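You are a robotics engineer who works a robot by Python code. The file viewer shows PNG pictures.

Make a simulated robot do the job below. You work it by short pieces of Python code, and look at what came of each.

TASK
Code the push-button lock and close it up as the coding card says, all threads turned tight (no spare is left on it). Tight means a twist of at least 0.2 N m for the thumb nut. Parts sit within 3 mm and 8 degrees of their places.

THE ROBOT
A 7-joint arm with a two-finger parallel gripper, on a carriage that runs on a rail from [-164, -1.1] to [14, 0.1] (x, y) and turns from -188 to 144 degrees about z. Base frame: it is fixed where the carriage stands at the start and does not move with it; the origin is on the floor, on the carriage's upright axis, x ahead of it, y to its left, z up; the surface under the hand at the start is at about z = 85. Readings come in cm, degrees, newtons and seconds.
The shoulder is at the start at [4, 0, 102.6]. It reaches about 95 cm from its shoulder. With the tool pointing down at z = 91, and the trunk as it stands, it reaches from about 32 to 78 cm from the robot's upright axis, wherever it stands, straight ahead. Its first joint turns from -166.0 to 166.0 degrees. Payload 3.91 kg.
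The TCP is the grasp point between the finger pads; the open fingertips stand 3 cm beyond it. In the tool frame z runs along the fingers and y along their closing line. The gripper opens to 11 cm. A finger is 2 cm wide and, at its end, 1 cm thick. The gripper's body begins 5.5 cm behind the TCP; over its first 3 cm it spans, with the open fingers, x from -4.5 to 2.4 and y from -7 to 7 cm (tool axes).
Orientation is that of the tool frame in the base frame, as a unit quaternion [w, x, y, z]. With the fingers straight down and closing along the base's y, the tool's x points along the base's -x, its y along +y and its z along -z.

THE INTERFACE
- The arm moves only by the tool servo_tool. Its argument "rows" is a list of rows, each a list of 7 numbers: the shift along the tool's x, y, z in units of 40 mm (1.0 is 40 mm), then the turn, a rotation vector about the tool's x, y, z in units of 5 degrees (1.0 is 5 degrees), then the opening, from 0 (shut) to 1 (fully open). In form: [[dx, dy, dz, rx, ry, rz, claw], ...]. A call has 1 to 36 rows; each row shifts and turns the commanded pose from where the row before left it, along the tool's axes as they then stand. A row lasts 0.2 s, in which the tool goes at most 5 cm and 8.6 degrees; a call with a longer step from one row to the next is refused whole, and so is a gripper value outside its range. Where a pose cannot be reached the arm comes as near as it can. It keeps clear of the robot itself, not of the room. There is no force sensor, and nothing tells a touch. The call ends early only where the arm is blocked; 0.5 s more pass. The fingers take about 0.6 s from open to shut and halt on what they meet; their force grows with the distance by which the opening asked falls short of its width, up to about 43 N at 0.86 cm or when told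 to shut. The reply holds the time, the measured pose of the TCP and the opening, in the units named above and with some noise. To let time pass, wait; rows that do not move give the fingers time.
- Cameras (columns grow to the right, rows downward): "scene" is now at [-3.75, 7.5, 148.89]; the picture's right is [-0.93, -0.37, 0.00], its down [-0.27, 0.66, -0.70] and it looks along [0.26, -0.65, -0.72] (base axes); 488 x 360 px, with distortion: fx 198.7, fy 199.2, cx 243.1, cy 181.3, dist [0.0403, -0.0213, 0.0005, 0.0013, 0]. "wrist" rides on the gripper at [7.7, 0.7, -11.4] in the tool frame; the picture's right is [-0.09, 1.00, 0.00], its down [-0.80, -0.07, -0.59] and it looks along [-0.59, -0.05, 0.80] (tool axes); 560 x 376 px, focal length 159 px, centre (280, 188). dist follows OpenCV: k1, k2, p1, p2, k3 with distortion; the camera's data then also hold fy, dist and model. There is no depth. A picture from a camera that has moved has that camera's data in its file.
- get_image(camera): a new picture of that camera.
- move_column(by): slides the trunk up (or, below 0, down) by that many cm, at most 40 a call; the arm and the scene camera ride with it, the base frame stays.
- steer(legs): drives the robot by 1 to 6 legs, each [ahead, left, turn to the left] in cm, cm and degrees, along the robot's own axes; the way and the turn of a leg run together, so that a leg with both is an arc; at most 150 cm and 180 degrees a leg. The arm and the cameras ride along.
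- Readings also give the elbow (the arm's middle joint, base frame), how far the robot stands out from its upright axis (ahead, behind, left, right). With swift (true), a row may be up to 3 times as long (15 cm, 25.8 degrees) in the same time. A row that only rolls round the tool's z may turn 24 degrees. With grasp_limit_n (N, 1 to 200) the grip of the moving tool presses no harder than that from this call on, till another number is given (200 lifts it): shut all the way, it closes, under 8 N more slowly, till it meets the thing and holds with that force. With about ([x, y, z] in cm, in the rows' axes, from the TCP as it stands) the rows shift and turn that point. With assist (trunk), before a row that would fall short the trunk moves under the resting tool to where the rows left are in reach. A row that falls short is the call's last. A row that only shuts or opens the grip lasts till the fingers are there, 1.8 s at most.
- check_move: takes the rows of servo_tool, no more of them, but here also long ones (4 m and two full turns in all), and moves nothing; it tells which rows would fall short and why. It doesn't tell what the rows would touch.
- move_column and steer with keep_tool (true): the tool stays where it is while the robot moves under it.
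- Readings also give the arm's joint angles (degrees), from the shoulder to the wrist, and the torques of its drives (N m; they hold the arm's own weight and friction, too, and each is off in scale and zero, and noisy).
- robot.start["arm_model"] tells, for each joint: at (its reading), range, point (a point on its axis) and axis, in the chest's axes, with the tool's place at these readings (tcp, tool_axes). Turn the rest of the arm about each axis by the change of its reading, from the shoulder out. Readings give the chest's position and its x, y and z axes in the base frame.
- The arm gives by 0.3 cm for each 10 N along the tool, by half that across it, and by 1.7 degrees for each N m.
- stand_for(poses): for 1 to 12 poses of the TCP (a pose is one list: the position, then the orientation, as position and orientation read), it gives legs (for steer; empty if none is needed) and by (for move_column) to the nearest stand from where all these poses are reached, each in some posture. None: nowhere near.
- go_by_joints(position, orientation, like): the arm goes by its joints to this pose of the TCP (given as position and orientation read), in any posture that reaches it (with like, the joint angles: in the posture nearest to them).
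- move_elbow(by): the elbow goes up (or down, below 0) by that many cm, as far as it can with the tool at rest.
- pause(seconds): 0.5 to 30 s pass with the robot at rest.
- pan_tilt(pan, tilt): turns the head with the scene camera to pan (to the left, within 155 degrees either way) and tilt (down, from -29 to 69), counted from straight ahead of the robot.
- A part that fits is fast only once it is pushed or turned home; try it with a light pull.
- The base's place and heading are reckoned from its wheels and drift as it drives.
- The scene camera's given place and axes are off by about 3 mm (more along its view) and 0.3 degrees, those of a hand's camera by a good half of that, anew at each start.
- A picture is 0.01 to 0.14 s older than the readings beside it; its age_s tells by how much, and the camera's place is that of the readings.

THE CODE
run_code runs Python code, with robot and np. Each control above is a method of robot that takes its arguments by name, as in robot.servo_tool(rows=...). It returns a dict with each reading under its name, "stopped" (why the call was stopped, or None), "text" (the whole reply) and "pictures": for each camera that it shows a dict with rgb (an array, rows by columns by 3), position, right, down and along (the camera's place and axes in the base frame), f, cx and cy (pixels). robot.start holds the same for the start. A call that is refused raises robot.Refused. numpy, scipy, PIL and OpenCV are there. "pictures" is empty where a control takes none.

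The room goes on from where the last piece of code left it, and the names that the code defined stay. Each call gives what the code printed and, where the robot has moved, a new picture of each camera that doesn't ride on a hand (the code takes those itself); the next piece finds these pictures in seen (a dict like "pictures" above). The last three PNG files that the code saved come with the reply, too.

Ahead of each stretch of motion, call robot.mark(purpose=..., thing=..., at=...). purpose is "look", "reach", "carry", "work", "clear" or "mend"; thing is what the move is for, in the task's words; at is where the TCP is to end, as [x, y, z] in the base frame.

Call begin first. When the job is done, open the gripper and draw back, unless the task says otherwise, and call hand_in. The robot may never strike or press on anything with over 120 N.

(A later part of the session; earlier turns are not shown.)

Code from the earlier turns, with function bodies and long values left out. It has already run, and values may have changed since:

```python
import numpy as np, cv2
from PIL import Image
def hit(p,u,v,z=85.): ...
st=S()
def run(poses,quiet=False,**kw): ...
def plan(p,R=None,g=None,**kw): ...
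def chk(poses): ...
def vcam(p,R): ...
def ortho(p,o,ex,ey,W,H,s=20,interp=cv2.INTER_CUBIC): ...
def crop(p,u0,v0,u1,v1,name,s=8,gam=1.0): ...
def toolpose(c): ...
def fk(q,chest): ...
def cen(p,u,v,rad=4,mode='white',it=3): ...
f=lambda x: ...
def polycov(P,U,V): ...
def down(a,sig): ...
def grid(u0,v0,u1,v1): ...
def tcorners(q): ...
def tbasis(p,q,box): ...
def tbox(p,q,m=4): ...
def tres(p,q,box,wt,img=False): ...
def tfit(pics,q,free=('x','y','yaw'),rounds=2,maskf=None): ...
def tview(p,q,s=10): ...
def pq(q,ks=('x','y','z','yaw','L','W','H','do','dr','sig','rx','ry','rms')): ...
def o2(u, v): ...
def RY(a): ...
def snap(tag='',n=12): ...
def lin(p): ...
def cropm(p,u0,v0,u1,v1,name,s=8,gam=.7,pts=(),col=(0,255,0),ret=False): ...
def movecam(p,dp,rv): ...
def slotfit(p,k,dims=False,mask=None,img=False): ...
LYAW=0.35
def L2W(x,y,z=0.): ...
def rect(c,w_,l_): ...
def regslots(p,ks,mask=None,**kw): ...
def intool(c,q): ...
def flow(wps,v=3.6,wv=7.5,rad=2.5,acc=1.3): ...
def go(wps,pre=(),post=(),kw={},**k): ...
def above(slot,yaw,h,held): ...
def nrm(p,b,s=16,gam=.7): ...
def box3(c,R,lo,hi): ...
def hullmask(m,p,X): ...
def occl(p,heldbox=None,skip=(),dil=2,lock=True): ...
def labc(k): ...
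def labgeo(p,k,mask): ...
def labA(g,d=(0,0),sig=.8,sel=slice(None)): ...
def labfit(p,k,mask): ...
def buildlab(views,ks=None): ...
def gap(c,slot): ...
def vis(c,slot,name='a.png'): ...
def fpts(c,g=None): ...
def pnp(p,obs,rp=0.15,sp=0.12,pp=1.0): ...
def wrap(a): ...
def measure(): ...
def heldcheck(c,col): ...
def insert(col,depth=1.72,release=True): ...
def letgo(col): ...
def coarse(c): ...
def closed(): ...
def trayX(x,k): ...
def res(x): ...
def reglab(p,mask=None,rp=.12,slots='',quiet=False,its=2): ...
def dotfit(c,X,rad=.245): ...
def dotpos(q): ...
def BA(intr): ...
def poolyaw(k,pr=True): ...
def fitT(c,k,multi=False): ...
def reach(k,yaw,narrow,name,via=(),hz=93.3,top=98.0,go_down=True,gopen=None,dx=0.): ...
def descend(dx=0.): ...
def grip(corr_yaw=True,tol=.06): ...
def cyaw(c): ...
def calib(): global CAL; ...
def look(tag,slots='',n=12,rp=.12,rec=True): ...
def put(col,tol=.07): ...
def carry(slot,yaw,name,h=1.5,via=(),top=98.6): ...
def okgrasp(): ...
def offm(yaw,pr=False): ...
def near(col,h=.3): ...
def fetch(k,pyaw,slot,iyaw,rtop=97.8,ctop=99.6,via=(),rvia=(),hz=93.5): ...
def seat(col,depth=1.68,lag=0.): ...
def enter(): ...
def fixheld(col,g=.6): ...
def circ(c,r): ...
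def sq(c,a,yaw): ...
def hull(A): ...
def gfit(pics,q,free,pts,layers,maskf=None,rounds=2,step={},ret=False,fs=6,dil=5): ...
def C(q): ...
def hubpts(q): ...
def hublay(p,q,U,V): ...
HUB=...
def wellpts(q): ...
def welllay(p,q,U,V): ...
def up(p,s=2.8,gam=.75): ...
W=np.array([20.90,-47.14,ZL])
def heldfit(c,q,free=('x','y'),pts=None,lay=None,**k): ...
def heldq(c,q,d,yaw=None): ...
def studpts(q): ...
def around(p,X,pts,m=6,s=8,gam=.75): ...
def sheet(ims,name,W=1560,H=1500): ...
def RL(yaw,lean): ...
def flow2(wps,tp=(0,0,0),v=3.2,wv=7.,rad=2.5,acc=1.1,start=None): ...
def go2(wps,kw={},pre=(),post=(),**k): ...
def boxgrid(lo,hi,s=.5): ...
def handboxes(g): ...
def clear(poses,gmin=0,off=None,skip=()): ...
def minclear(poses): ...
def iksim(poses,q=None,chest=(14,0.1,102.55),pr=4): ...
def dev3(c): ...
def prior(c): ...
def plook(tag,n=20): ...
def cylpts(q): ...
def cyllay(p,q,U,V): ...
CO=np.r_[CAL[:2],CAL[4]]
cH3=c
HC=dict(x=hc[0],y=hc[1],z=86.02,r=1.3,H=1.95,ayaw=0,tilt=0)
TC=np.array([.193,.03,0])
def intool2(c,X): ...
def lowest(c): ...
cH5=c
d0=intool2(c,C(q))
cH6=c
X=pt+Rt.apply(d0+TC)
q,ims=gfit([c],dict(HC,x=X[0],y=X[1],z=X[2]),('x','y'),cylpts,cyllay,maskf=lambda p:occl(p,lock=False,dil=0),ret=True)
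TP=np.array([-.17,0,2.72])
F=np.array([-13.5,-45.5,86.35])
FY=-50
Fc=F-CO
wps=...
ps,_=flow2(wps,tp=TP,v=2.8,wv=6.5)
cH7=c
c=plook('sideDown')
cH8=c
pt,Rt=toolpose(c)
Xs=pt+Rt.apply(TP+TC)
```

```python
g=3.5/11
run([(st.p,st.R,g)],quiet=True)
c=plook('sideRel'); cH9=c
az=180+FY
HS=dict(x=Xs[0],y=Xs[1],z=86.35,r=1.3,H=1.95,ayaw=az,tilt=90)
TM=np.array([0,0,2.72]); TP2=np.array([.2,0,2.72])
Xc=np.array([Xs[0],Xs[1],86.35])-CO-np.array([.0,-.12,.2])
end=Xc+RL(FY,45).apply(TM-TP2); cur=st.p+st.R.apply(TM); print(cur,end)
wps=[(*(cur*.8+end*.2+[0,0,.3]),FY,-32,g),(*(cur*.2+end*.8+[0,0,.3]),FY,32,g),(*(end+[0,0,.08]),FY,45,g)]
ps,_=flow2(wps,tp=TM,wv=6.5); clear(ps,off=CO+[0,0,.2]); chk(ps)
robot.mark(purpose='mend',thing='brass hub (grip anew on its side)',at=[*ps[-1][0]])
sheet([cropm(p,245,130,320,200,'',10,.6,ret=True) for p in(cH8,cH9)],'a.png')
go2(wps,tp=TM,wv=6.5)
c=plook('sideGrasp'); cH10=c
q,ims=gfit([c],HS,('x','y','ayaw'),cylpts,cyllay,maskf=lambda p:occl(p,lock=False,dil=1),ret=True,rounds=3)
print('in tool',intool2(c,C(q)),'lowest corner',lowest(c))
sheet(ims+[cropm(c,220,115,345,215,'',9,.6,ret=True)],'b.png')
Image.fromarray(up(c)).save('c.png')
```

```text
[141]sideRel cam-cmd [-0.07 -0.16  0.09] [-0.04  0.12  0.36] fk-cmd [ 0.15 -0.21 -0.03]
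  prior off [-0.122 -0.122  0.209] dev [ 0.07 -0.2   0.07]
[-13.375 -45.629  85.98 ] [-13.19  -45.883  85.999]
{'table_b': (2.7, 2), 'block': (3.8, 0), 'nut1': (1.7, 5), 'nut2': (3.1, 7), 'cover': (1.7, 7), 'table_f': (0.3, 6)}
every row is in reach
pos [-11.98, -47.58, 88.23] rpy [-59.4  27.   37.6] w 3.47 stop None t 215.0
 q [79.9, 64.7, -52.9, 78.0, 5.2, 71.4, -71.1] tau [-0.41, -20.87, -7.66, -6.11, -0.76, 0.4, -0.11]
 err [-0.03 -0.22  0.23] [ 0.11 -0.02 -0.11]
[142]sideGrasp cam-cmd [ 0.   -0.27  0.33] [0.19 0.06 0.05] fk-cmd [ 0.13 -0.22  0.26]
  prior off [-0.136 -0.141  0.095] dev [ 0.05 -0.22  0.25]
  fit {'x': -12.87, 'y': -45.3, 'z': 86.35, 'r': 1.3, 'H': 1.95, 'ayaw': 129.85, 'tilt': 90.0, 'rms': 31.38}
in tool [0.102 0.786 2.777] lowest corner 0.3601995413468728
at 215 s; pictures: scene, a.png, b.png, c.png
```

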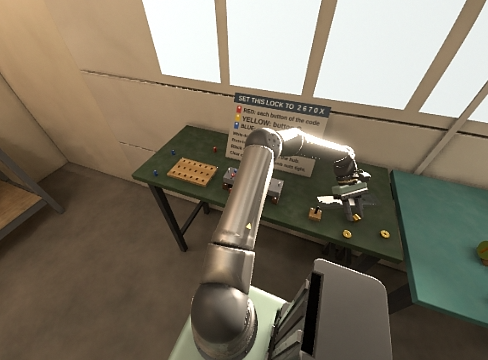

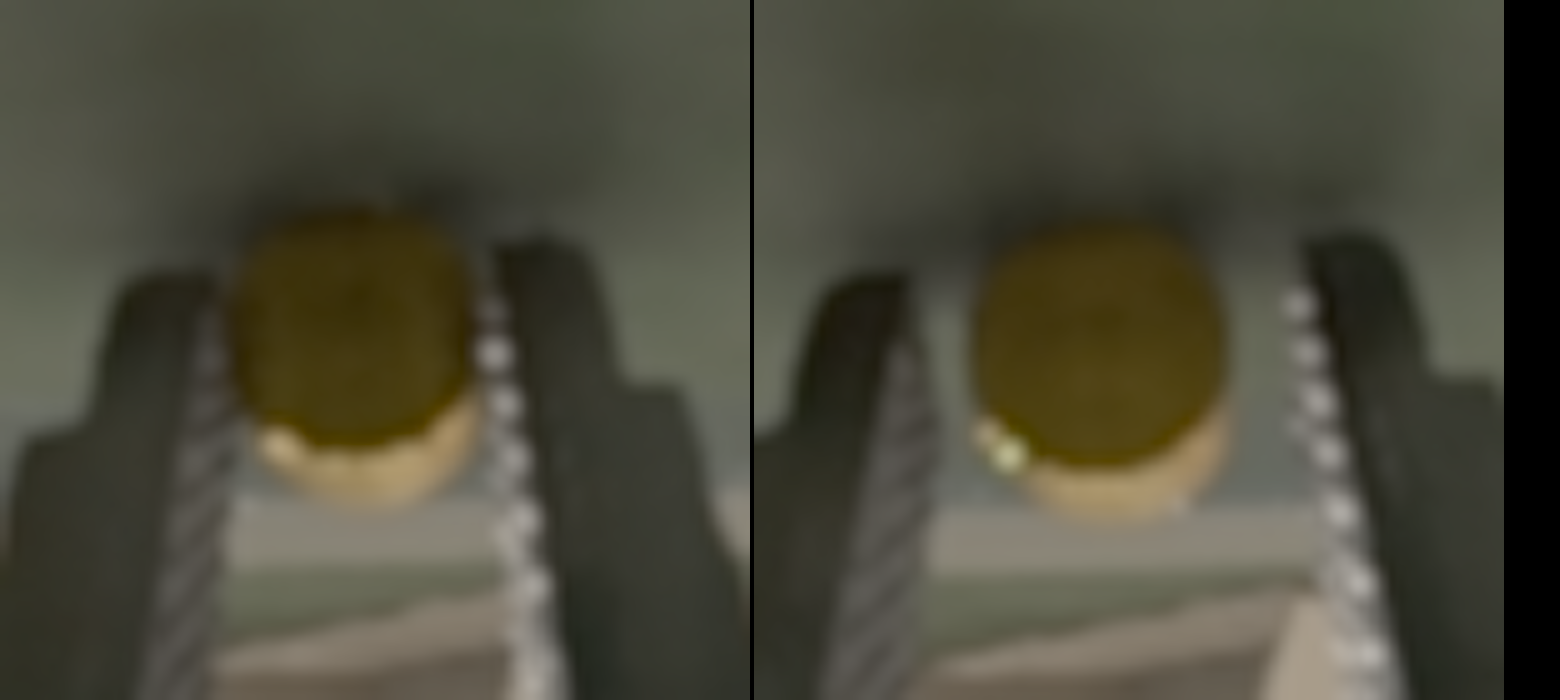

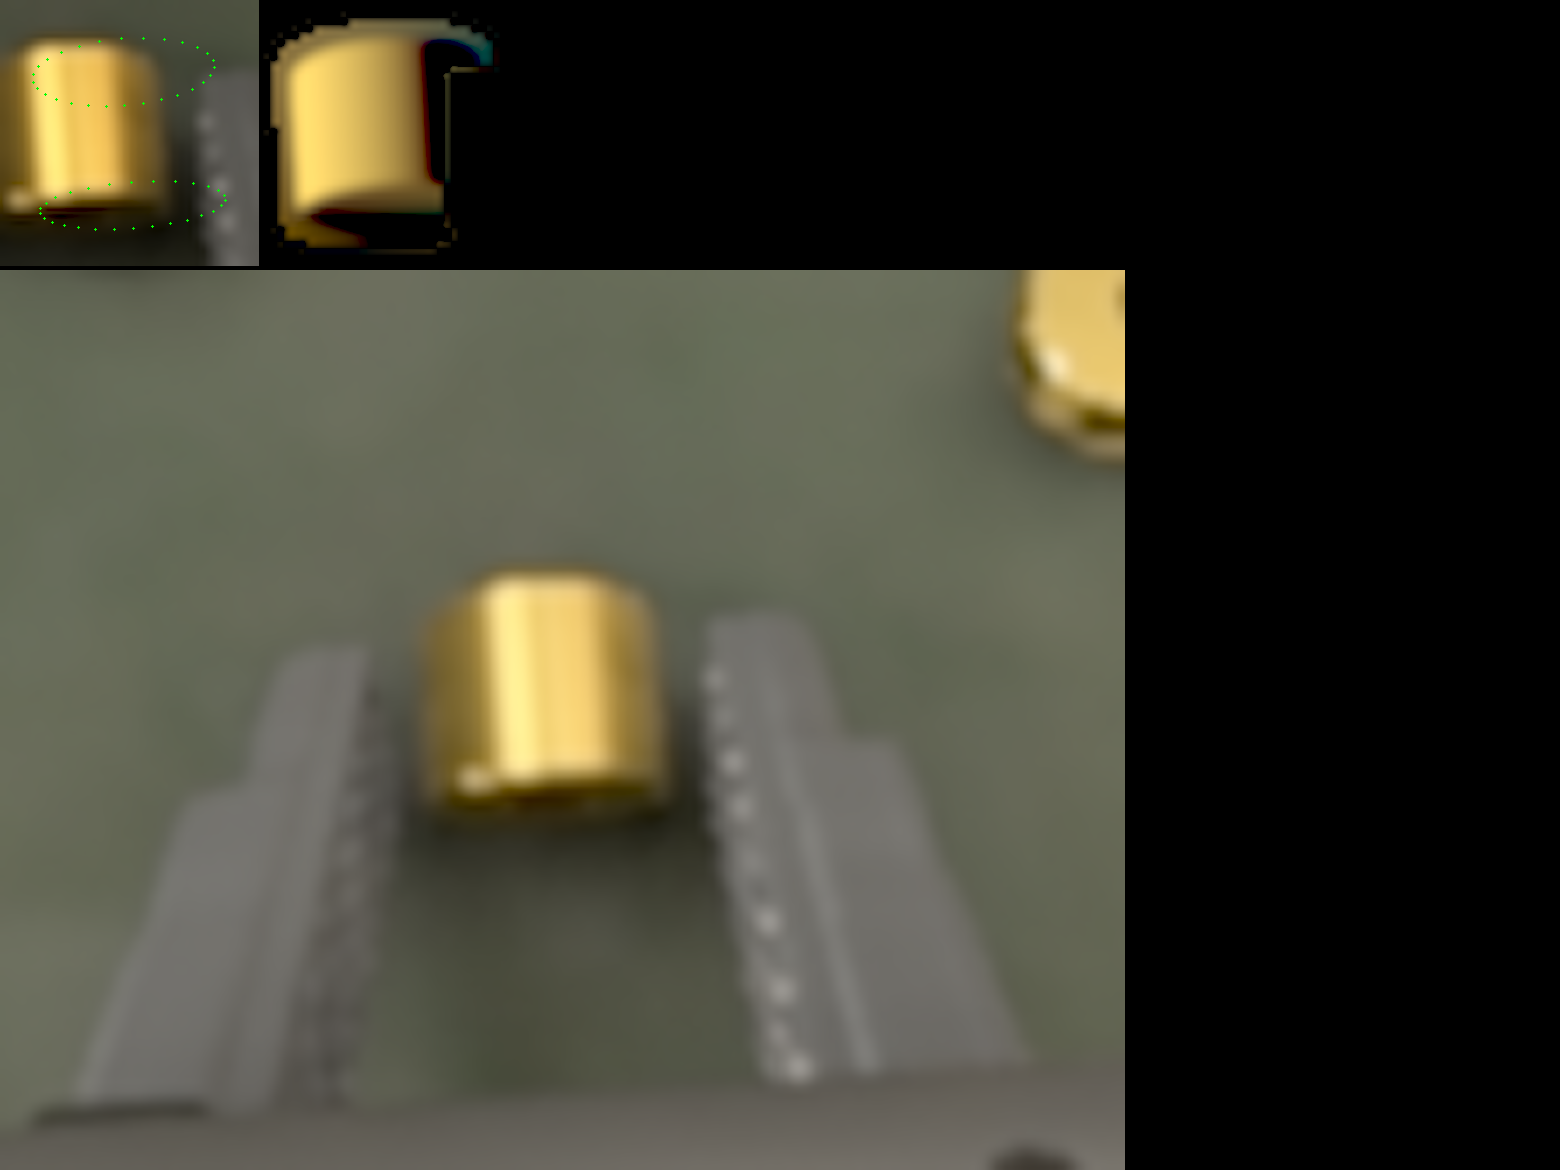

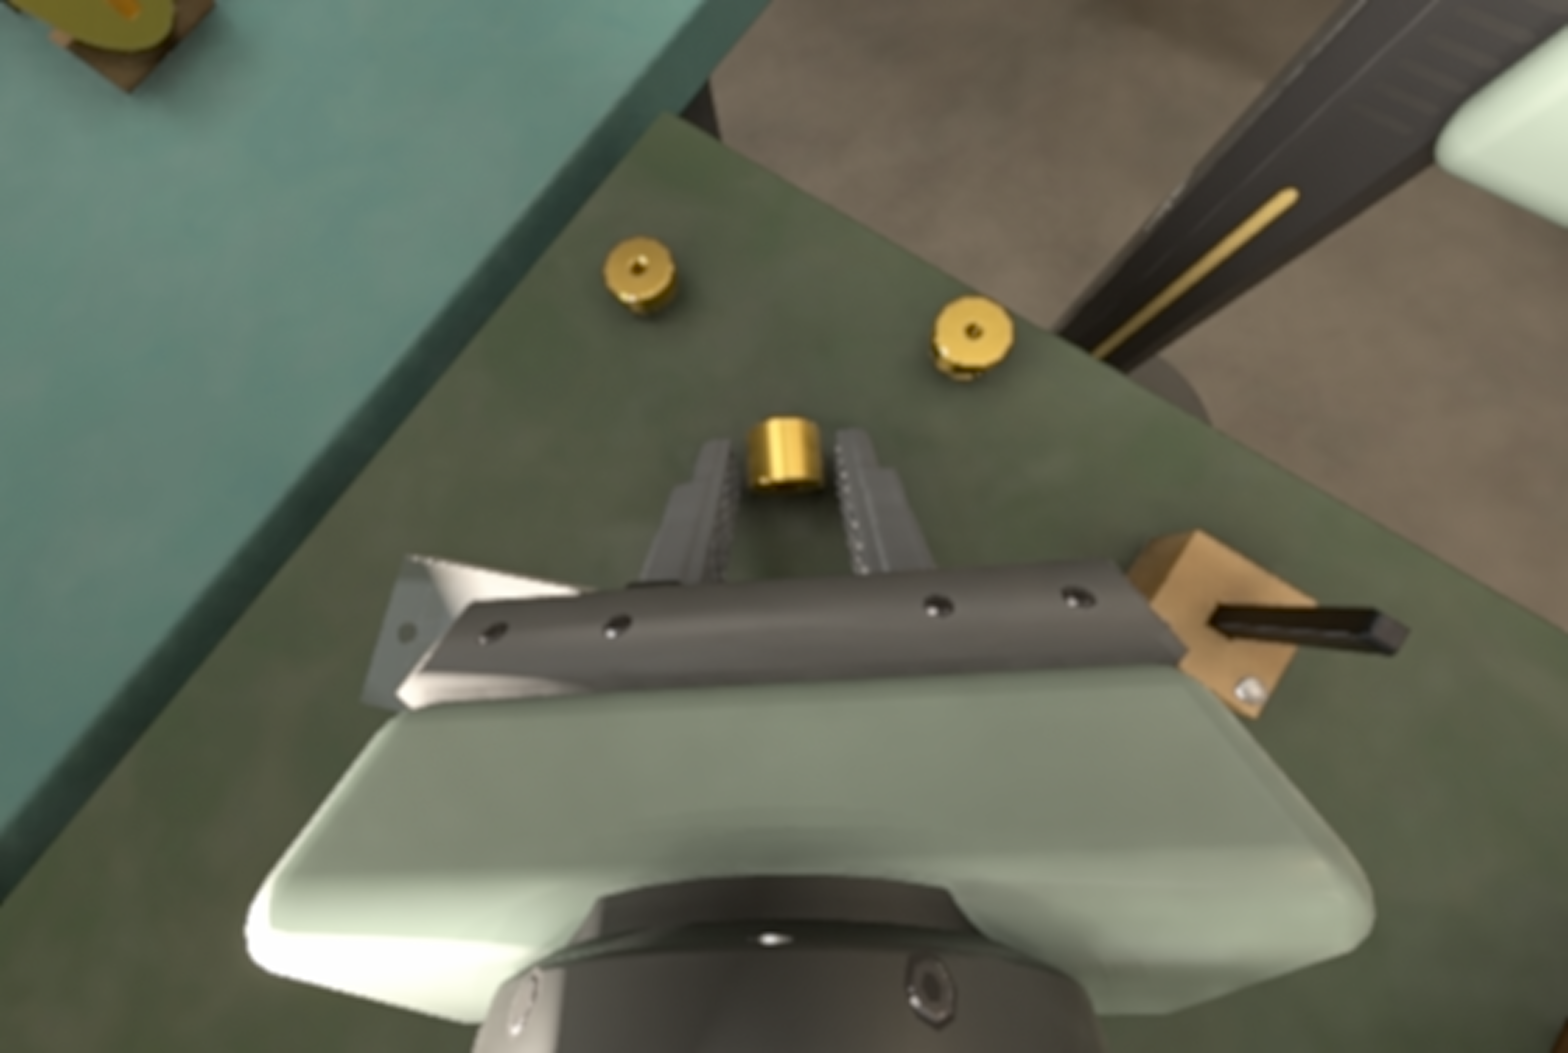

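```python
c=cH10; pt,Rt=toolpose(c)
ims=[]
for d in([.2,0,2.72],[.1,.05,2.78]):
    X=pt+Rt.apply(np.array(d)+TC); print(X); q=dict(HS,x=X[0],y=X[1],z=X[2]); ims.append(cropm(c,255,140,307,186,'',14,.6,pts=cylpts(q),ret=True))
sheet(ims,'b.png')
```

```text
[-13.485 -45.787  86.459]
[-13.429 -45.776  86.346]
at 215 s; pictures: b.png
```

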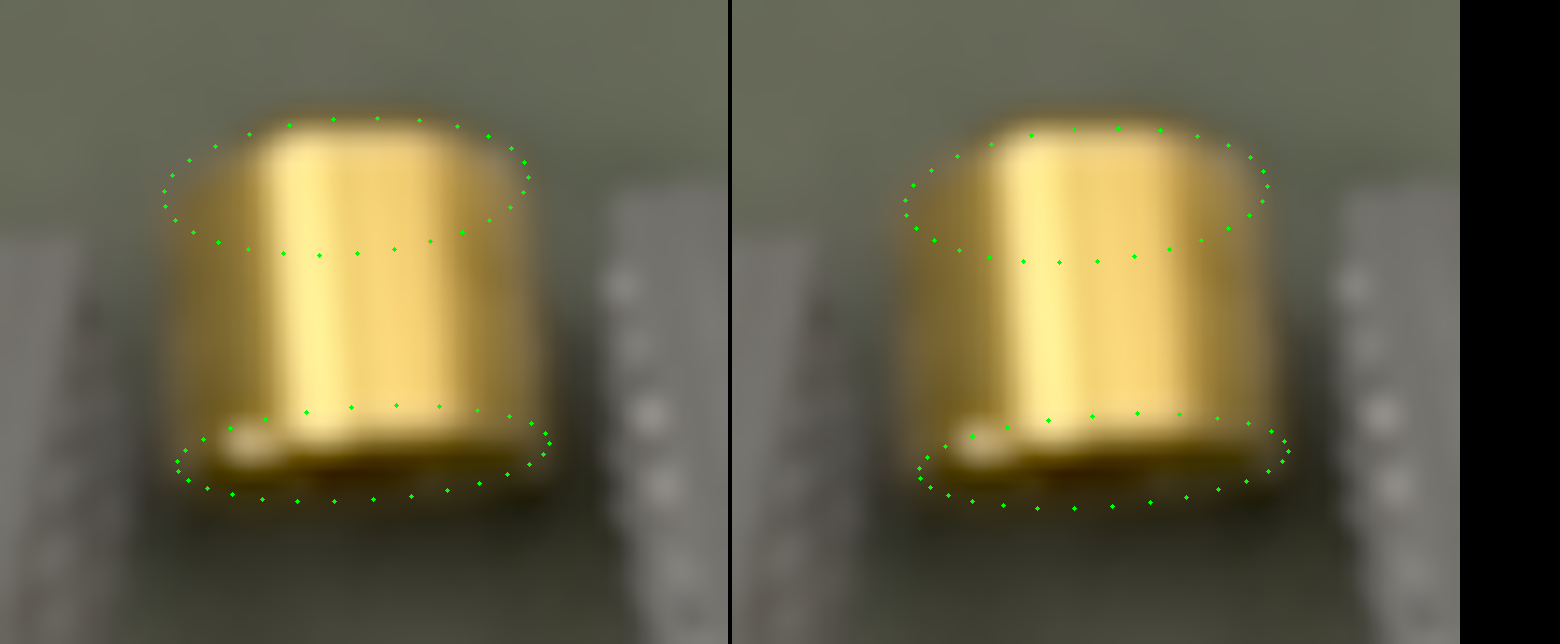

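```python
run([(st.p,st.R,0.)],quiet=True); print(st.last['gripper_width'])
cH11=plook('sideClosed')
TP=np.array([.11,0,2.79]); cur=st.p+st.R.apply(TP)
wps=[(*cur[:2],87.1,FY,40,0),(*cur[:2],87.1,FY,-40,0),(*cur[:2],86.45,FY,-45,0)]
ps,_=flow2(wps,tp=TP,wv=6.5,rad=1.2); clear(ps,gmin=.23,off=CO+[0,0,.2])
robot.mark(purpose='mend',thing='brass hub (second quarter turn)',at=[*ps[-1][0]])
if st.last['gripper_width']>2.3:
    go2(wps,tp=TP,wv=6.5,rad=1.2)
    c=plook('upHub'); cH12=c; pt,Rt=toolpose(c); Xs=pt+Rt.apply(TP+TC); print(Xs,lowest(c))
    q=dict(HC,x=Xs[0],y=Xs[1],z=Xs[2])
    sheet([cropm(cH11,255,135,307,186,'',14,.6,ret=True),cropm(c,255,135,307,186,'',14,.6,pts=cylpts(q),ret=True)],'b.png')
```

```text
2.47
[143]sideClosed cam-cmd [-0.   -0.26  0.32] [0.2  0.07 0.05] fk-cmd [ 0.14 -0.24  0.34]
  prior off [-0.134 -0.152  0.127] dev [ 0.05 -0.23  0.28]
{'table_b': (3.0, 2), 'block': (4.0, 0), 'nut1': (2.4, 5), 'nut2': (3.7, 7), 'cover': (2.0, 7), 'table_f': (0.6, 6)}
pos [-14.4, -44.62, 88.63] rpy [-59.  -27.3 -37.1] w 2.46 stop None t 220.0
 q [130.5, 42.2, -14.2, 99.4, 64.6, 64.1, -135.5] tau [-0.57, -19.99, -1.73, -8.62, 0.43, 0.89, 0.01]
 err [ 0.09 -0.29  0.13] [ 0.19 -0.03  0.42]
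[144]upHub cam-cmd [-0.06 -0.07  0.17] [0.19 0.01 0.44] fk-cmd [ 0.22 -0.29  0.09]
  prior off [-0.045 -0.199  0.245] dev [ 0.15 -0.29  0.11]
[-13.372 -45.844  86.554] 0.7273880330511844
at 220 s; pictures: scene, b.png
```

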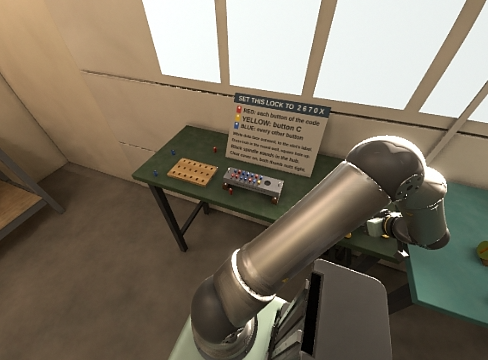

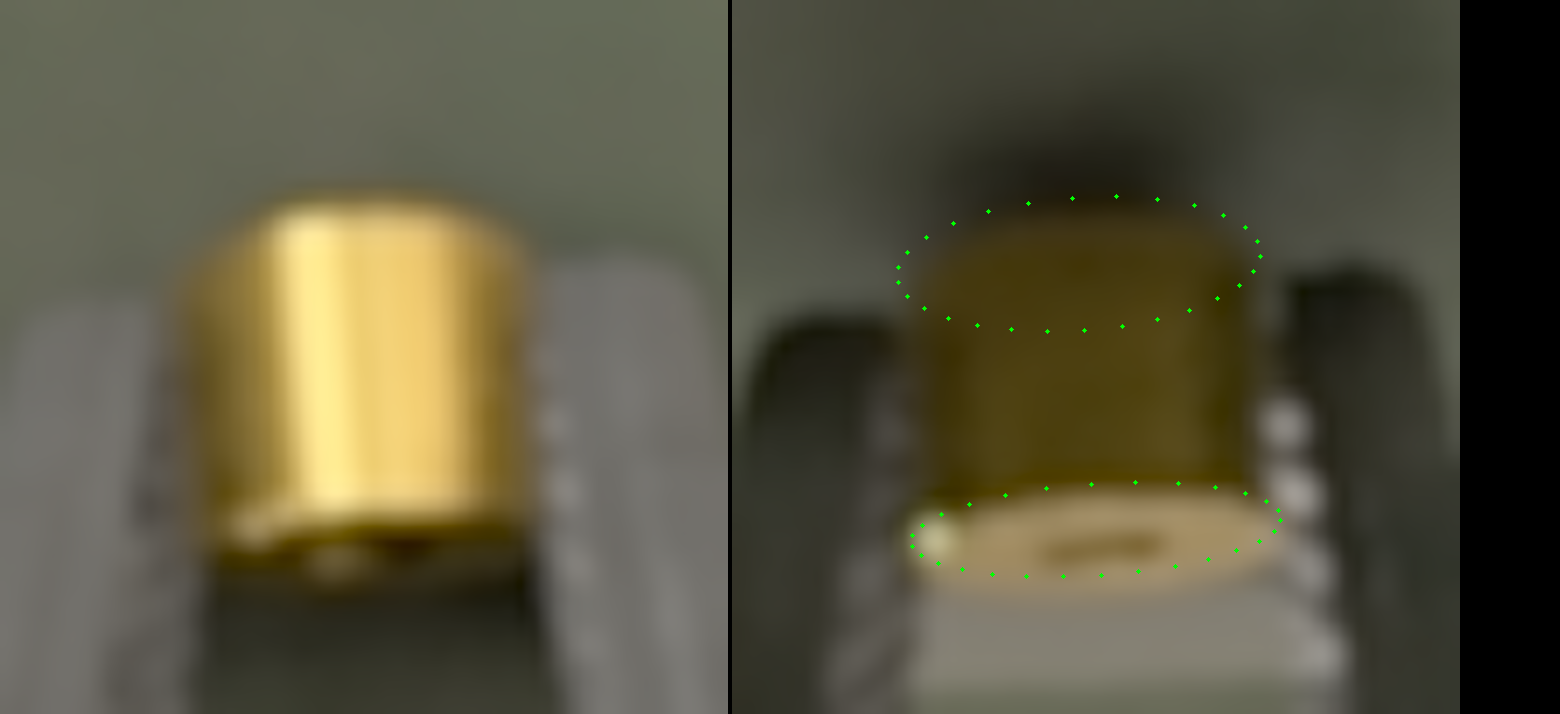

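```python
run(plan(st.p-[0,0,.5],n=3))
c=plook('upDown'); pt,Rt=toolpose(c); Xs=pt+Rt.apply(TP+TC); print(Xs,lowest(c))
run([(st.p,st.R,3.7/11)],quiet=True)
c2=plook('upRel')
cW=reglab(cH3,its=3) or cH3
print(cW['position']-cH3['position'])
ims=[cropm(p,255,135,307,186,'',9,.6,ret=True) for p in(c,c2)]
for dep in(1.0,1.5):
    ims.append(cropm(cW,380,50,428,90,'',15,.7,pts=np.r_[circ(W,1.365)[::2],circ(W-[0,0,dep],1.365)],ret=True))
sheet(ims,'b.png')
```

```text
pos [-14.45, -44.54, 88.19] rpy [-58.8 -27.3 -36.8] w 2.46 stop None t 220.8
 q [130.7, 42.7, -14.2, 99.4, 64.8, 63.9, -135.9] tau [-0.58, -20.23, -1.65, -7.71, 0.5, 0.68, -0.1]
 err [ 0.04 -0.21  0.19] [0.44 0.02 0.53]
[145]upDown cam-cmd [ 0.02 -0.12  0.06] [ 0.33 -0.01  0.4 ] fk-cmd [ 0.07 -0.14  0.11]
  prior off [-0.135 -0.096  0.279] dev [ 0.05 -0.17  0.15]
[-13.463 -45.737  86.085] 0.25938855203732203
[146]upRel cam-cmd [ 0.02 -0.12  0.06] [ 0.33 -0.01  0.41] fk-cmd [ 0.04 -0.14  0.09]
  prior off [-0.149 -0.102  0.271] dev [ 0.04 -0.18  0.14]
reg 345XYC|tray0 [ 0.057  0.13  -0.002 -0.016  0.166 -0.123] rms 0.043
[ 0.057  0.13  -0.002]
at 221 s; pictures: scene, b.png
```

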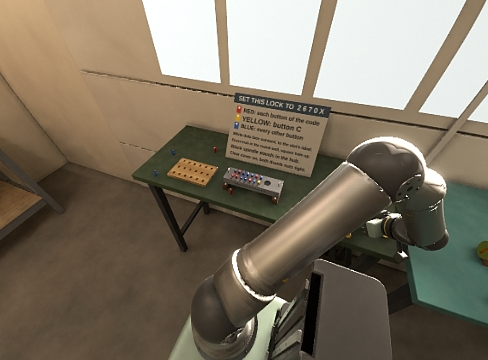

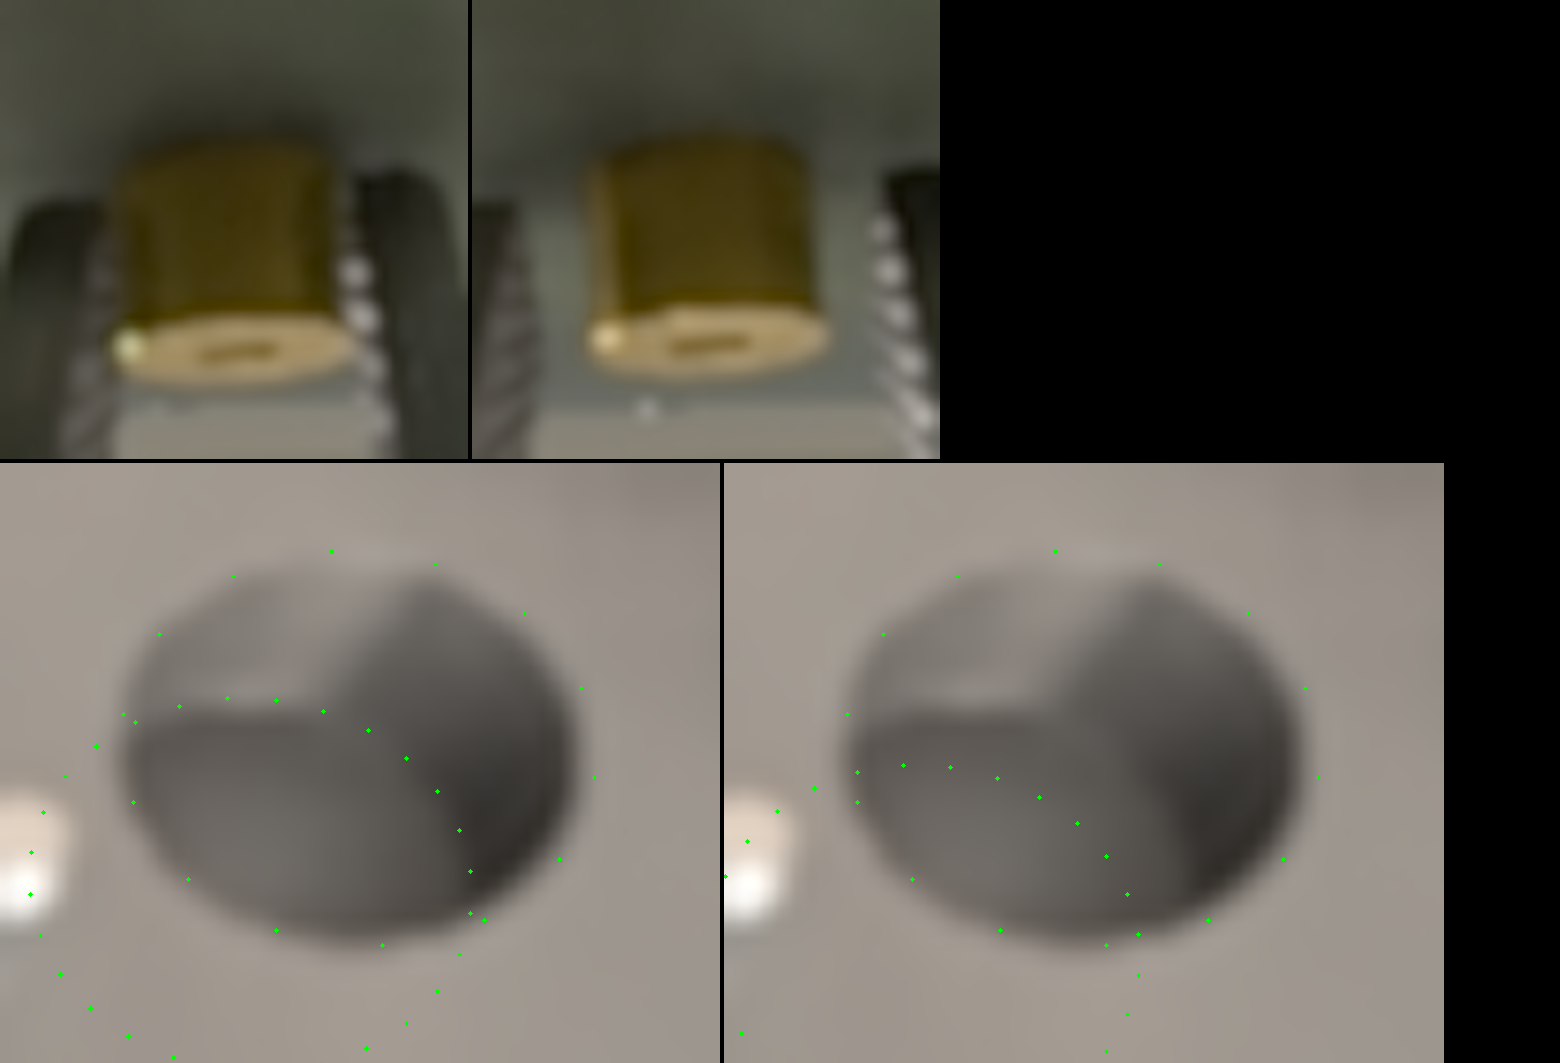

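```python
TP3=np.array([0,0,2.93]); g=st.g
Xc=np.array([Xs[0],Xs[1],86.02])-CO-np.array([.0,-.15,.2]); cur=st.p+st.R.apply(TP3)
wps=[(*(cur*.7+Xc*.3+[0,0,.3]),FY,-32,g),(*(Xc+[0,0,.3]),FY,-6,g),(*Xc,FY,0,g)]
robot.mark(purpose='mend',thing='brass hub (grip anew from above)',at=[*(Xc+[0,0,2.93])])
go2(wps,tp=TP3,wv=6.5,rad=1.5)
c=plook('graspHub3'); cH13=c
q,ims=gfit([c],dict(HUB,x=Xs[0],y=Xs[1],z=87.,yaw=FY,H=1.95),('x','y','yaw','r'),hubpts,hublay,maskf=lambda p:occl(p,lock=False,dil=1),ret=True,rounds=3)
print('in tool',intool2(c,C(q)))
sheet(ims+[cropm(c,220,115,345,215,'',9,.6,ret=True)],'b.png')
Image.fromarray(up(c)).save('c.png')
```

```text
pos [-13.24, -46.04, 88.97] rpy [-49.7   0.   -0. ] w 3.66 stop None t 223.7
 q [99.3, 42.7, -35.7, 93.9, 29.8, 53.1, -96.3] tau [-0.44, -18.86, -4.49, -8.5, -0.12, 0.18, -0.03]
 err [ 0.02 -0.23  0.23] [0.   0.   0.31]
[147]graspHub3 cam-cmd [-0.06 -0.17  0.22] [-0.02  0.09  0.14] fk-cmd [ 0.09 -0.22  0.2 ]
  prior off [-0.095 -0.189  0.202] dev [ 0.06 -0.23  0.21]
  fit {'x': -13.29, 'y': -45.91, 'z': 87.0, 'r': 1.31, 'H': 1.95, 'a': 0.87, 'yaw': -49.98, 'rms': 5.9}
in tool [-0.173  0.08   1.943]
at 224 s; pictures: scene, b.png, c.png
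```

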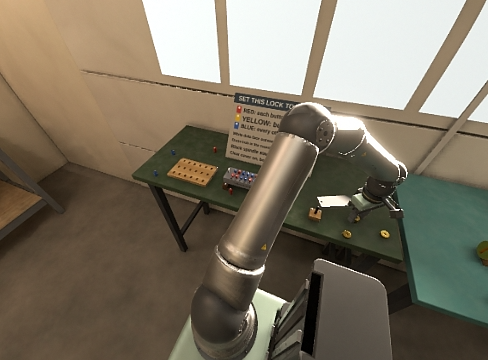

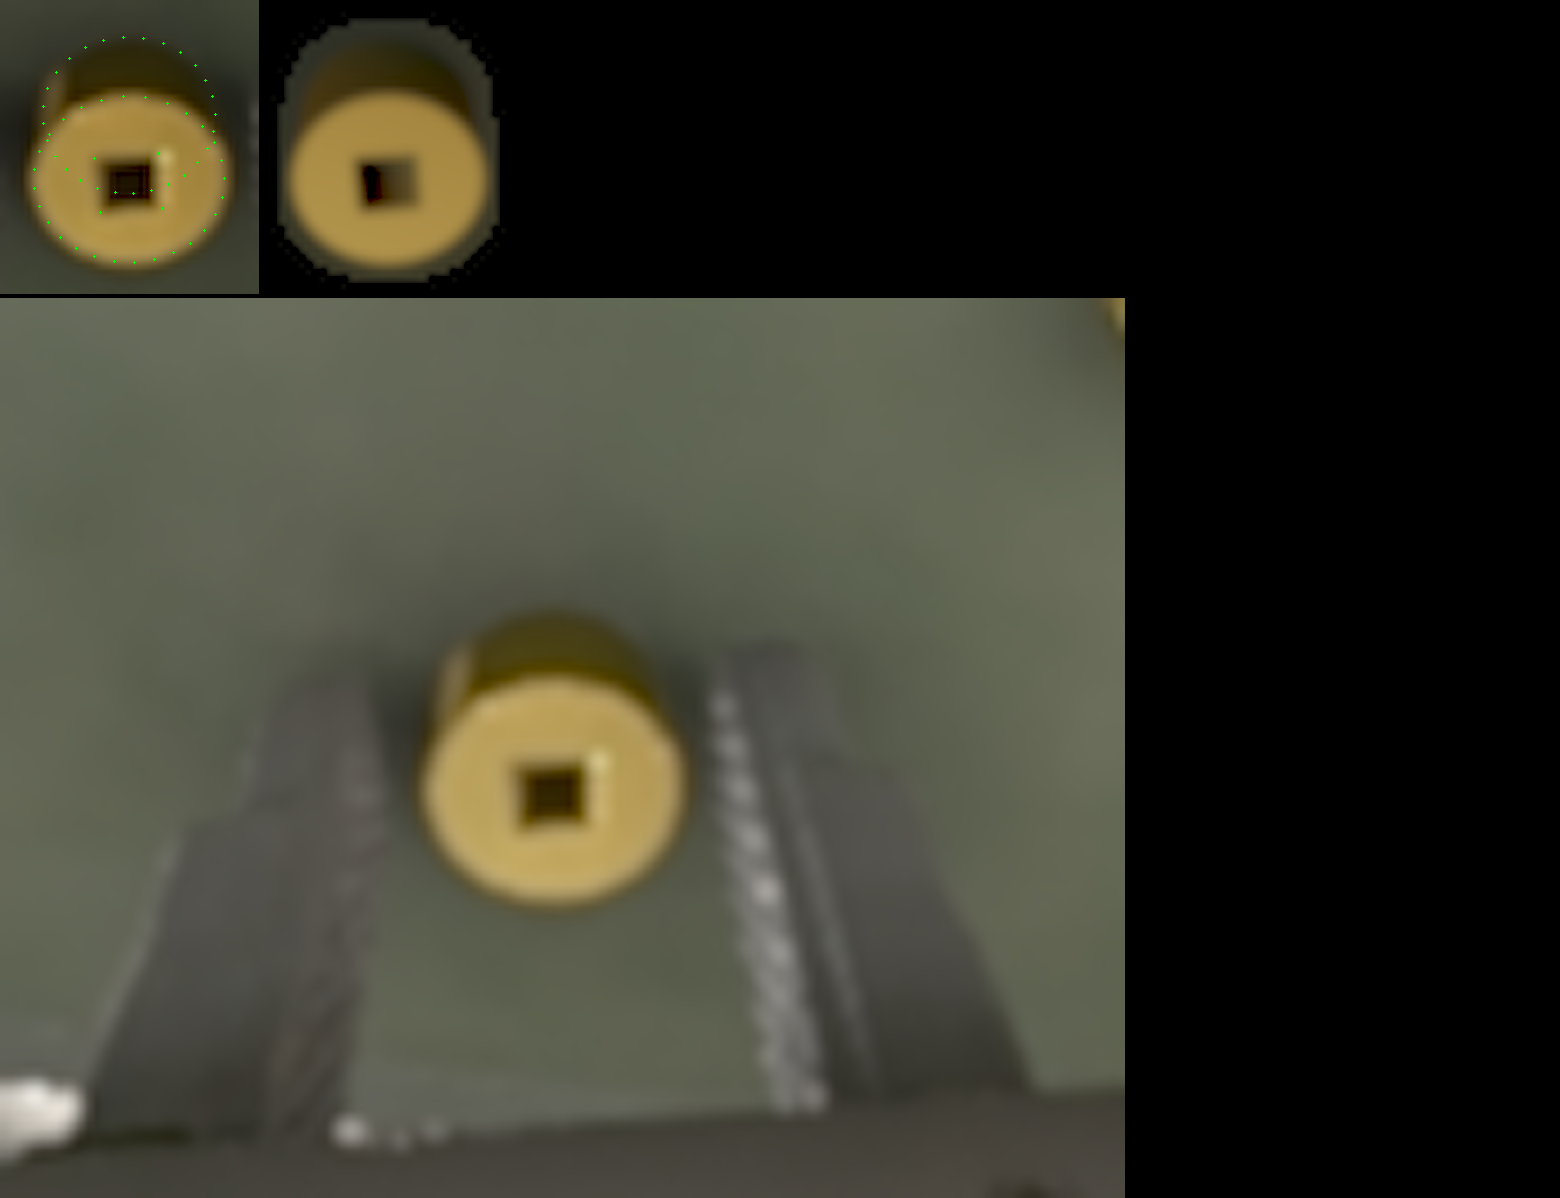

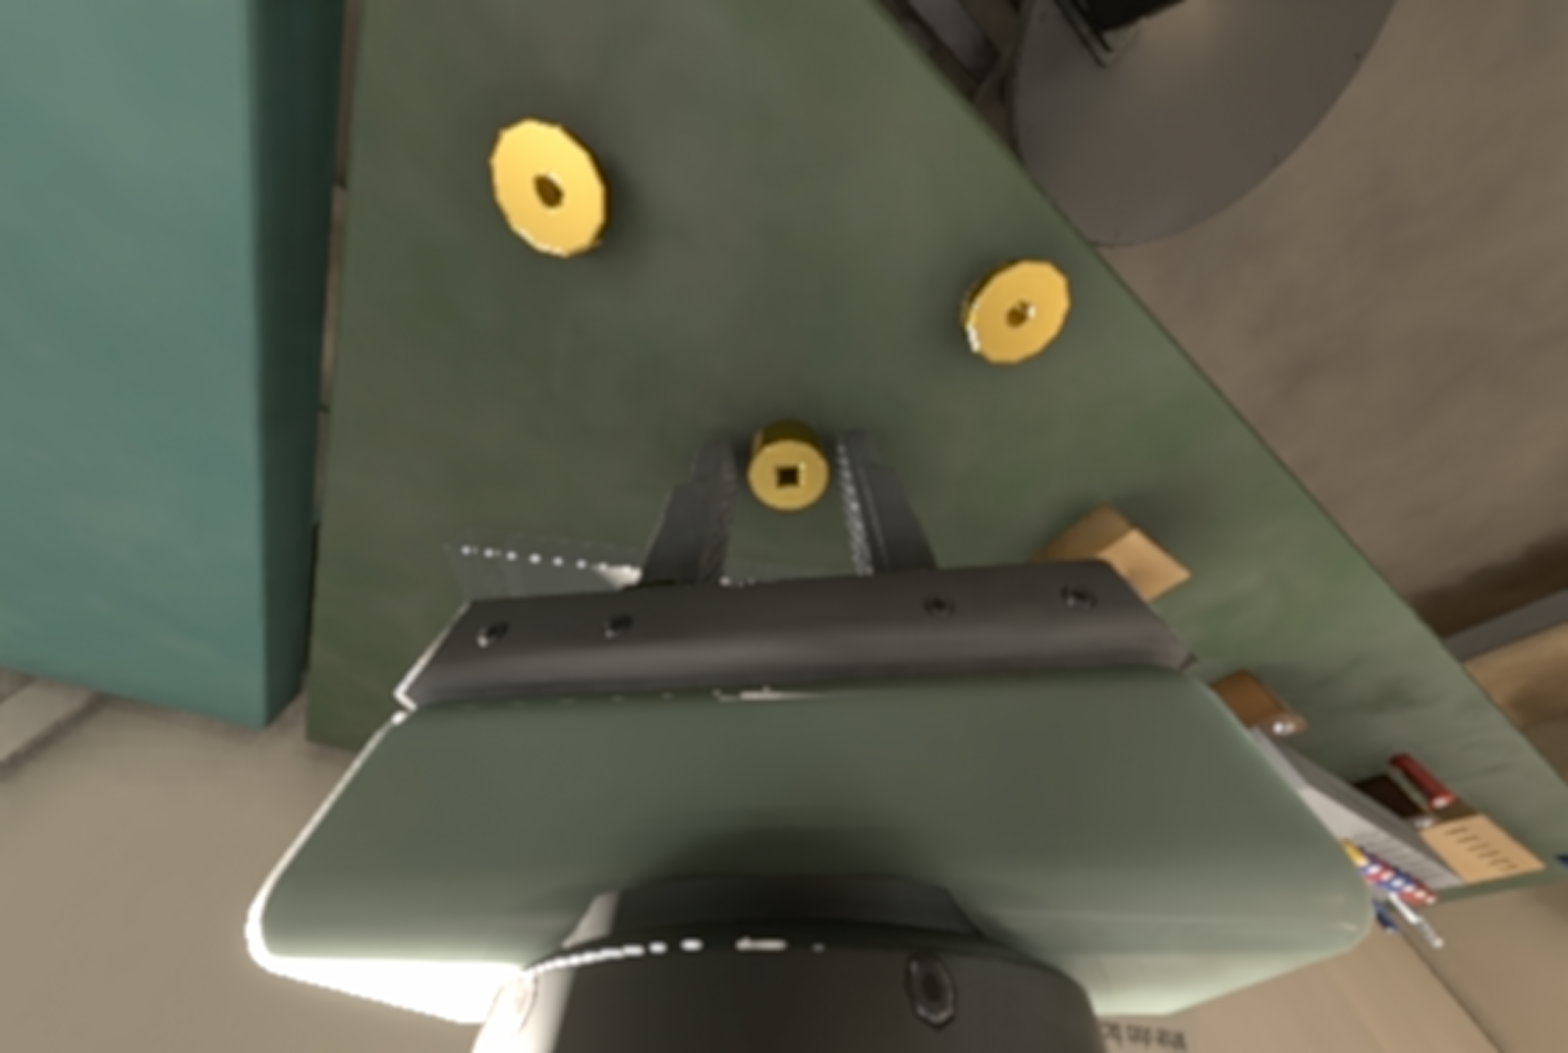

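```python
HUB.update(q); HUB['r']=1.3
run([(st.p,st.R,0.)],grasp_limit_n=14)
cH14=c=plook('closedHub3'); M0=lambda p:occl(p,lock=False,dil=0)
q,d,ims=heldfit(c,HUB,('x','y','yaw'),maskf=M0)
robot.mark(purpose='carry',thing='brass hub',at=[20.9,-47.14,94.0])
run(plan(st.p+[0,0,1.5],n=3))
cH15=c=plook('liftHub3')
q,d1,ims=heldfit(c,heldq(c,q,d),('x','y','yaw'),maskf=M0)
sheet([cropm(p,250,140,315,200,'',11,.6,ret=True) for p in(cH14,cH15)]+ims,'b.png')
```

```text
pos [-13.26, -46.02, 88.98] rpy [-49.7   0.   -0. ] w 2.46 stop None t 224.9
 q [99.3, 42.7, -35.8, 93.9, 29.8, 53.1, -96.3] tau [-0.51, -18.57, -4.64, -8.18, -0.14, 0.18, -0.07]
 err [ 0.   -0.21  0.24] [0.   0.   0.31]
[148]closedHub3 cam-cmd [-0.07 -0.15  0.24] [0.   0.1  0.13] fk-cmd [ 0.02 -0.18  0.23]
  prior off [-0.138 -0.16   0.219] dev [ 0.01 -0.2   0.23]
  fit {'x': -13.4, 'y': -45.94, 'z': 87.0, 'r': 1.3, 'H': 1.95, 'a': 0.87, 'yaw': -48.07, 'rms': 8.3}
  in tool [0.021 0.02  1.96 ]
pos [-13.39, -46.01, 90.43] rpy [-49.7   0.1   0. ] w 2.46 stop None t 226.0
 q [98.9, 41.6, -36.3, 93.4, 28.9, 54.6, -95.7] tau [-0.76, -19.33, -4.95, -8.18, -0.17, 0.2, -0.03]
 err [-0.13 -0.2   0.19] [0.05 0.1  0.31]
[149]liftHub3 cam-cmd [-0.09 -0.24  0.07] [-0.02  0.05  0.21] fk-cmd [ 0.1  -0.24  0.07]
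  prior off [-0.159 -0.185  0.128] dev [-0.01 -0.22  0.13]
  fit {'x': -13.42, 'y': -45.97, 'z': 88.41, 'r': 1.3, 'H': 1.95, 'a': 0.87, 'yaw': -48.09, 'rms': 9.17}
  in tool [0.015 0.017 1.96 ]
at 226 s; pictures: scene, b.png
```

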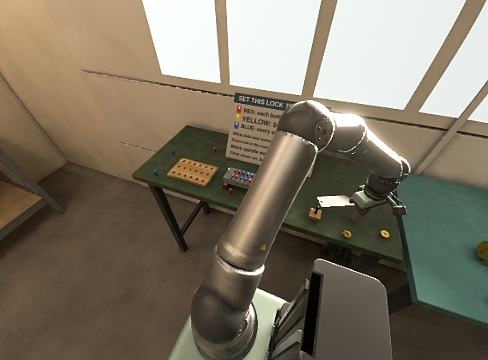

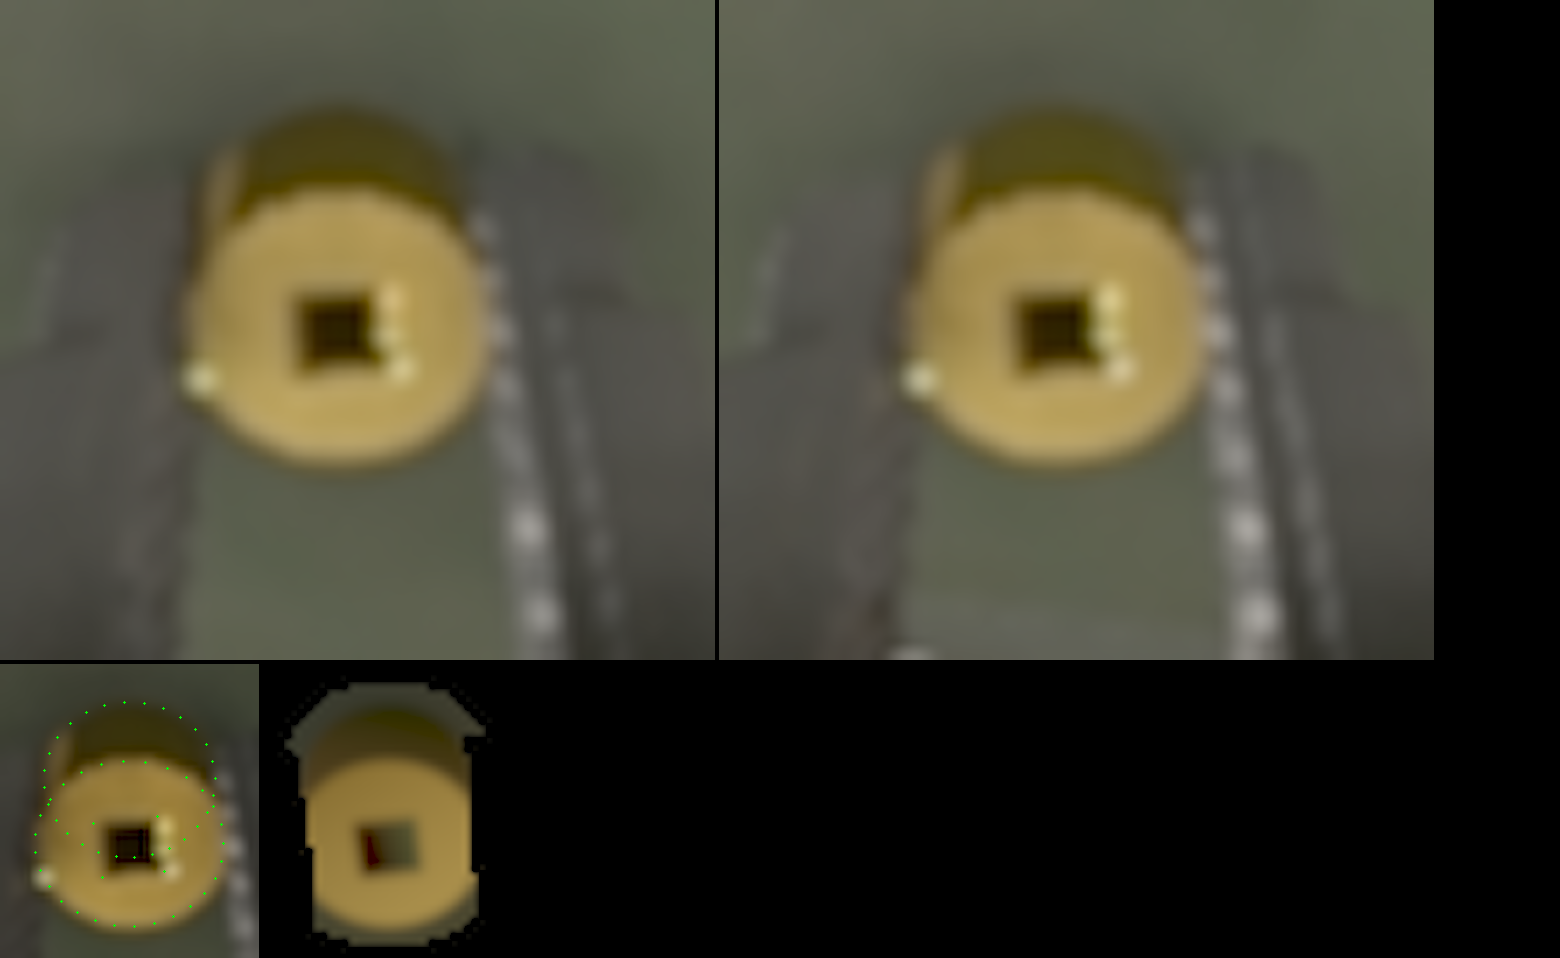

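```python
st.held=np.array([.018,.03,1.96]); st.hs=np.array([1.35,1.35,0]); st.hh=2.0; HH=1.97
yaw=-180+LYAW; P=W+[0,0,.8]-RY(yaw).apply(st.held+[0,0,HH])-offm(yaw); print(P)
wps=[(-11,-46.8,94.5,-60,0),(0,-48.5,97.3,-110,0),(12,-48,98.8,-165,0),(*P[:2],98.8,yaw,0),(*P,yaw,0)]
ps,_=flow(wps,v=3.2,rad=2.2); clear(ps,gmin=.23)
go(wps,v=3.2,rad=2.2)
c=look('hoverWell',n=20); cH16=c
def hubgap(c):
    q,d,ims=heldfit(c,dict(heldq(c,HUB,st.held),yaw=st.yaw),('x','y','yaw'),maskf=M0)
    pt,Rt=toolpose(c); foot=pt+Rt.apply(st.held+[0,0,HH]); print('foot-well',(foot-W).round(3))
    sheet(ims+[cropm(c,245,125,320,200,'',14,.6,pts=np.r_[circ(W,1.365),circ(foot,1.3)[::2]],ret=True)],'b.png')
    return foot-W
if st.last['gripper_width']>2.3: e=hubgap(c)
```

```text
[ 21.277 -47.364  95.379]
{'lock': (1.7, 4), 'tumb': (1.6, 4), 'studA': (2.4, 6), 'nut1': (4.3, 4), 'cover': (3.4, 6), 'table_f': (3.0, 6)}
pos [21.53, -47.62, 95.56] rpy [-179.4    0.1   -0.1] w 2.46 stop None t 230.8
 q [34.2, 44.7, -72.6, 108.0, 47.6, 65.1, 54.2] tau [-0.77, -14.79, -6.99, -7.54, -0.03, 0.03, -0.04]
 err [ 0.25 -0.26  0.18] [-0.11  0.11  0.22]
[150]hoverWell cam-cmd [ 0.23 -0.28  0.14] [-0.09 -0.02  0.24] fk-cmd [ 0.28 -0.2   0.08]
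reg 84950XZYC| [-0.453  0.307  0.024 -0.006 -0.043 -0.152] rms 0.084
  off [-0.213  0.042  0.155] prior [-0.156  0.104  0.127] [-0.1  -0.06  0.09]
  fit {'x': 21.08, 'y': -47.41, 'z': 93.57, 'r': 1.3, 'H': 1.95, 'a': 0.87, 'yaw': -180.08, 'rms': 10.0}
  in tool [0.011 0.08  1.96 ]
foot-well [ 0.187 -0.219  0.705]
at 231 s; pictures: scene, b.png
```

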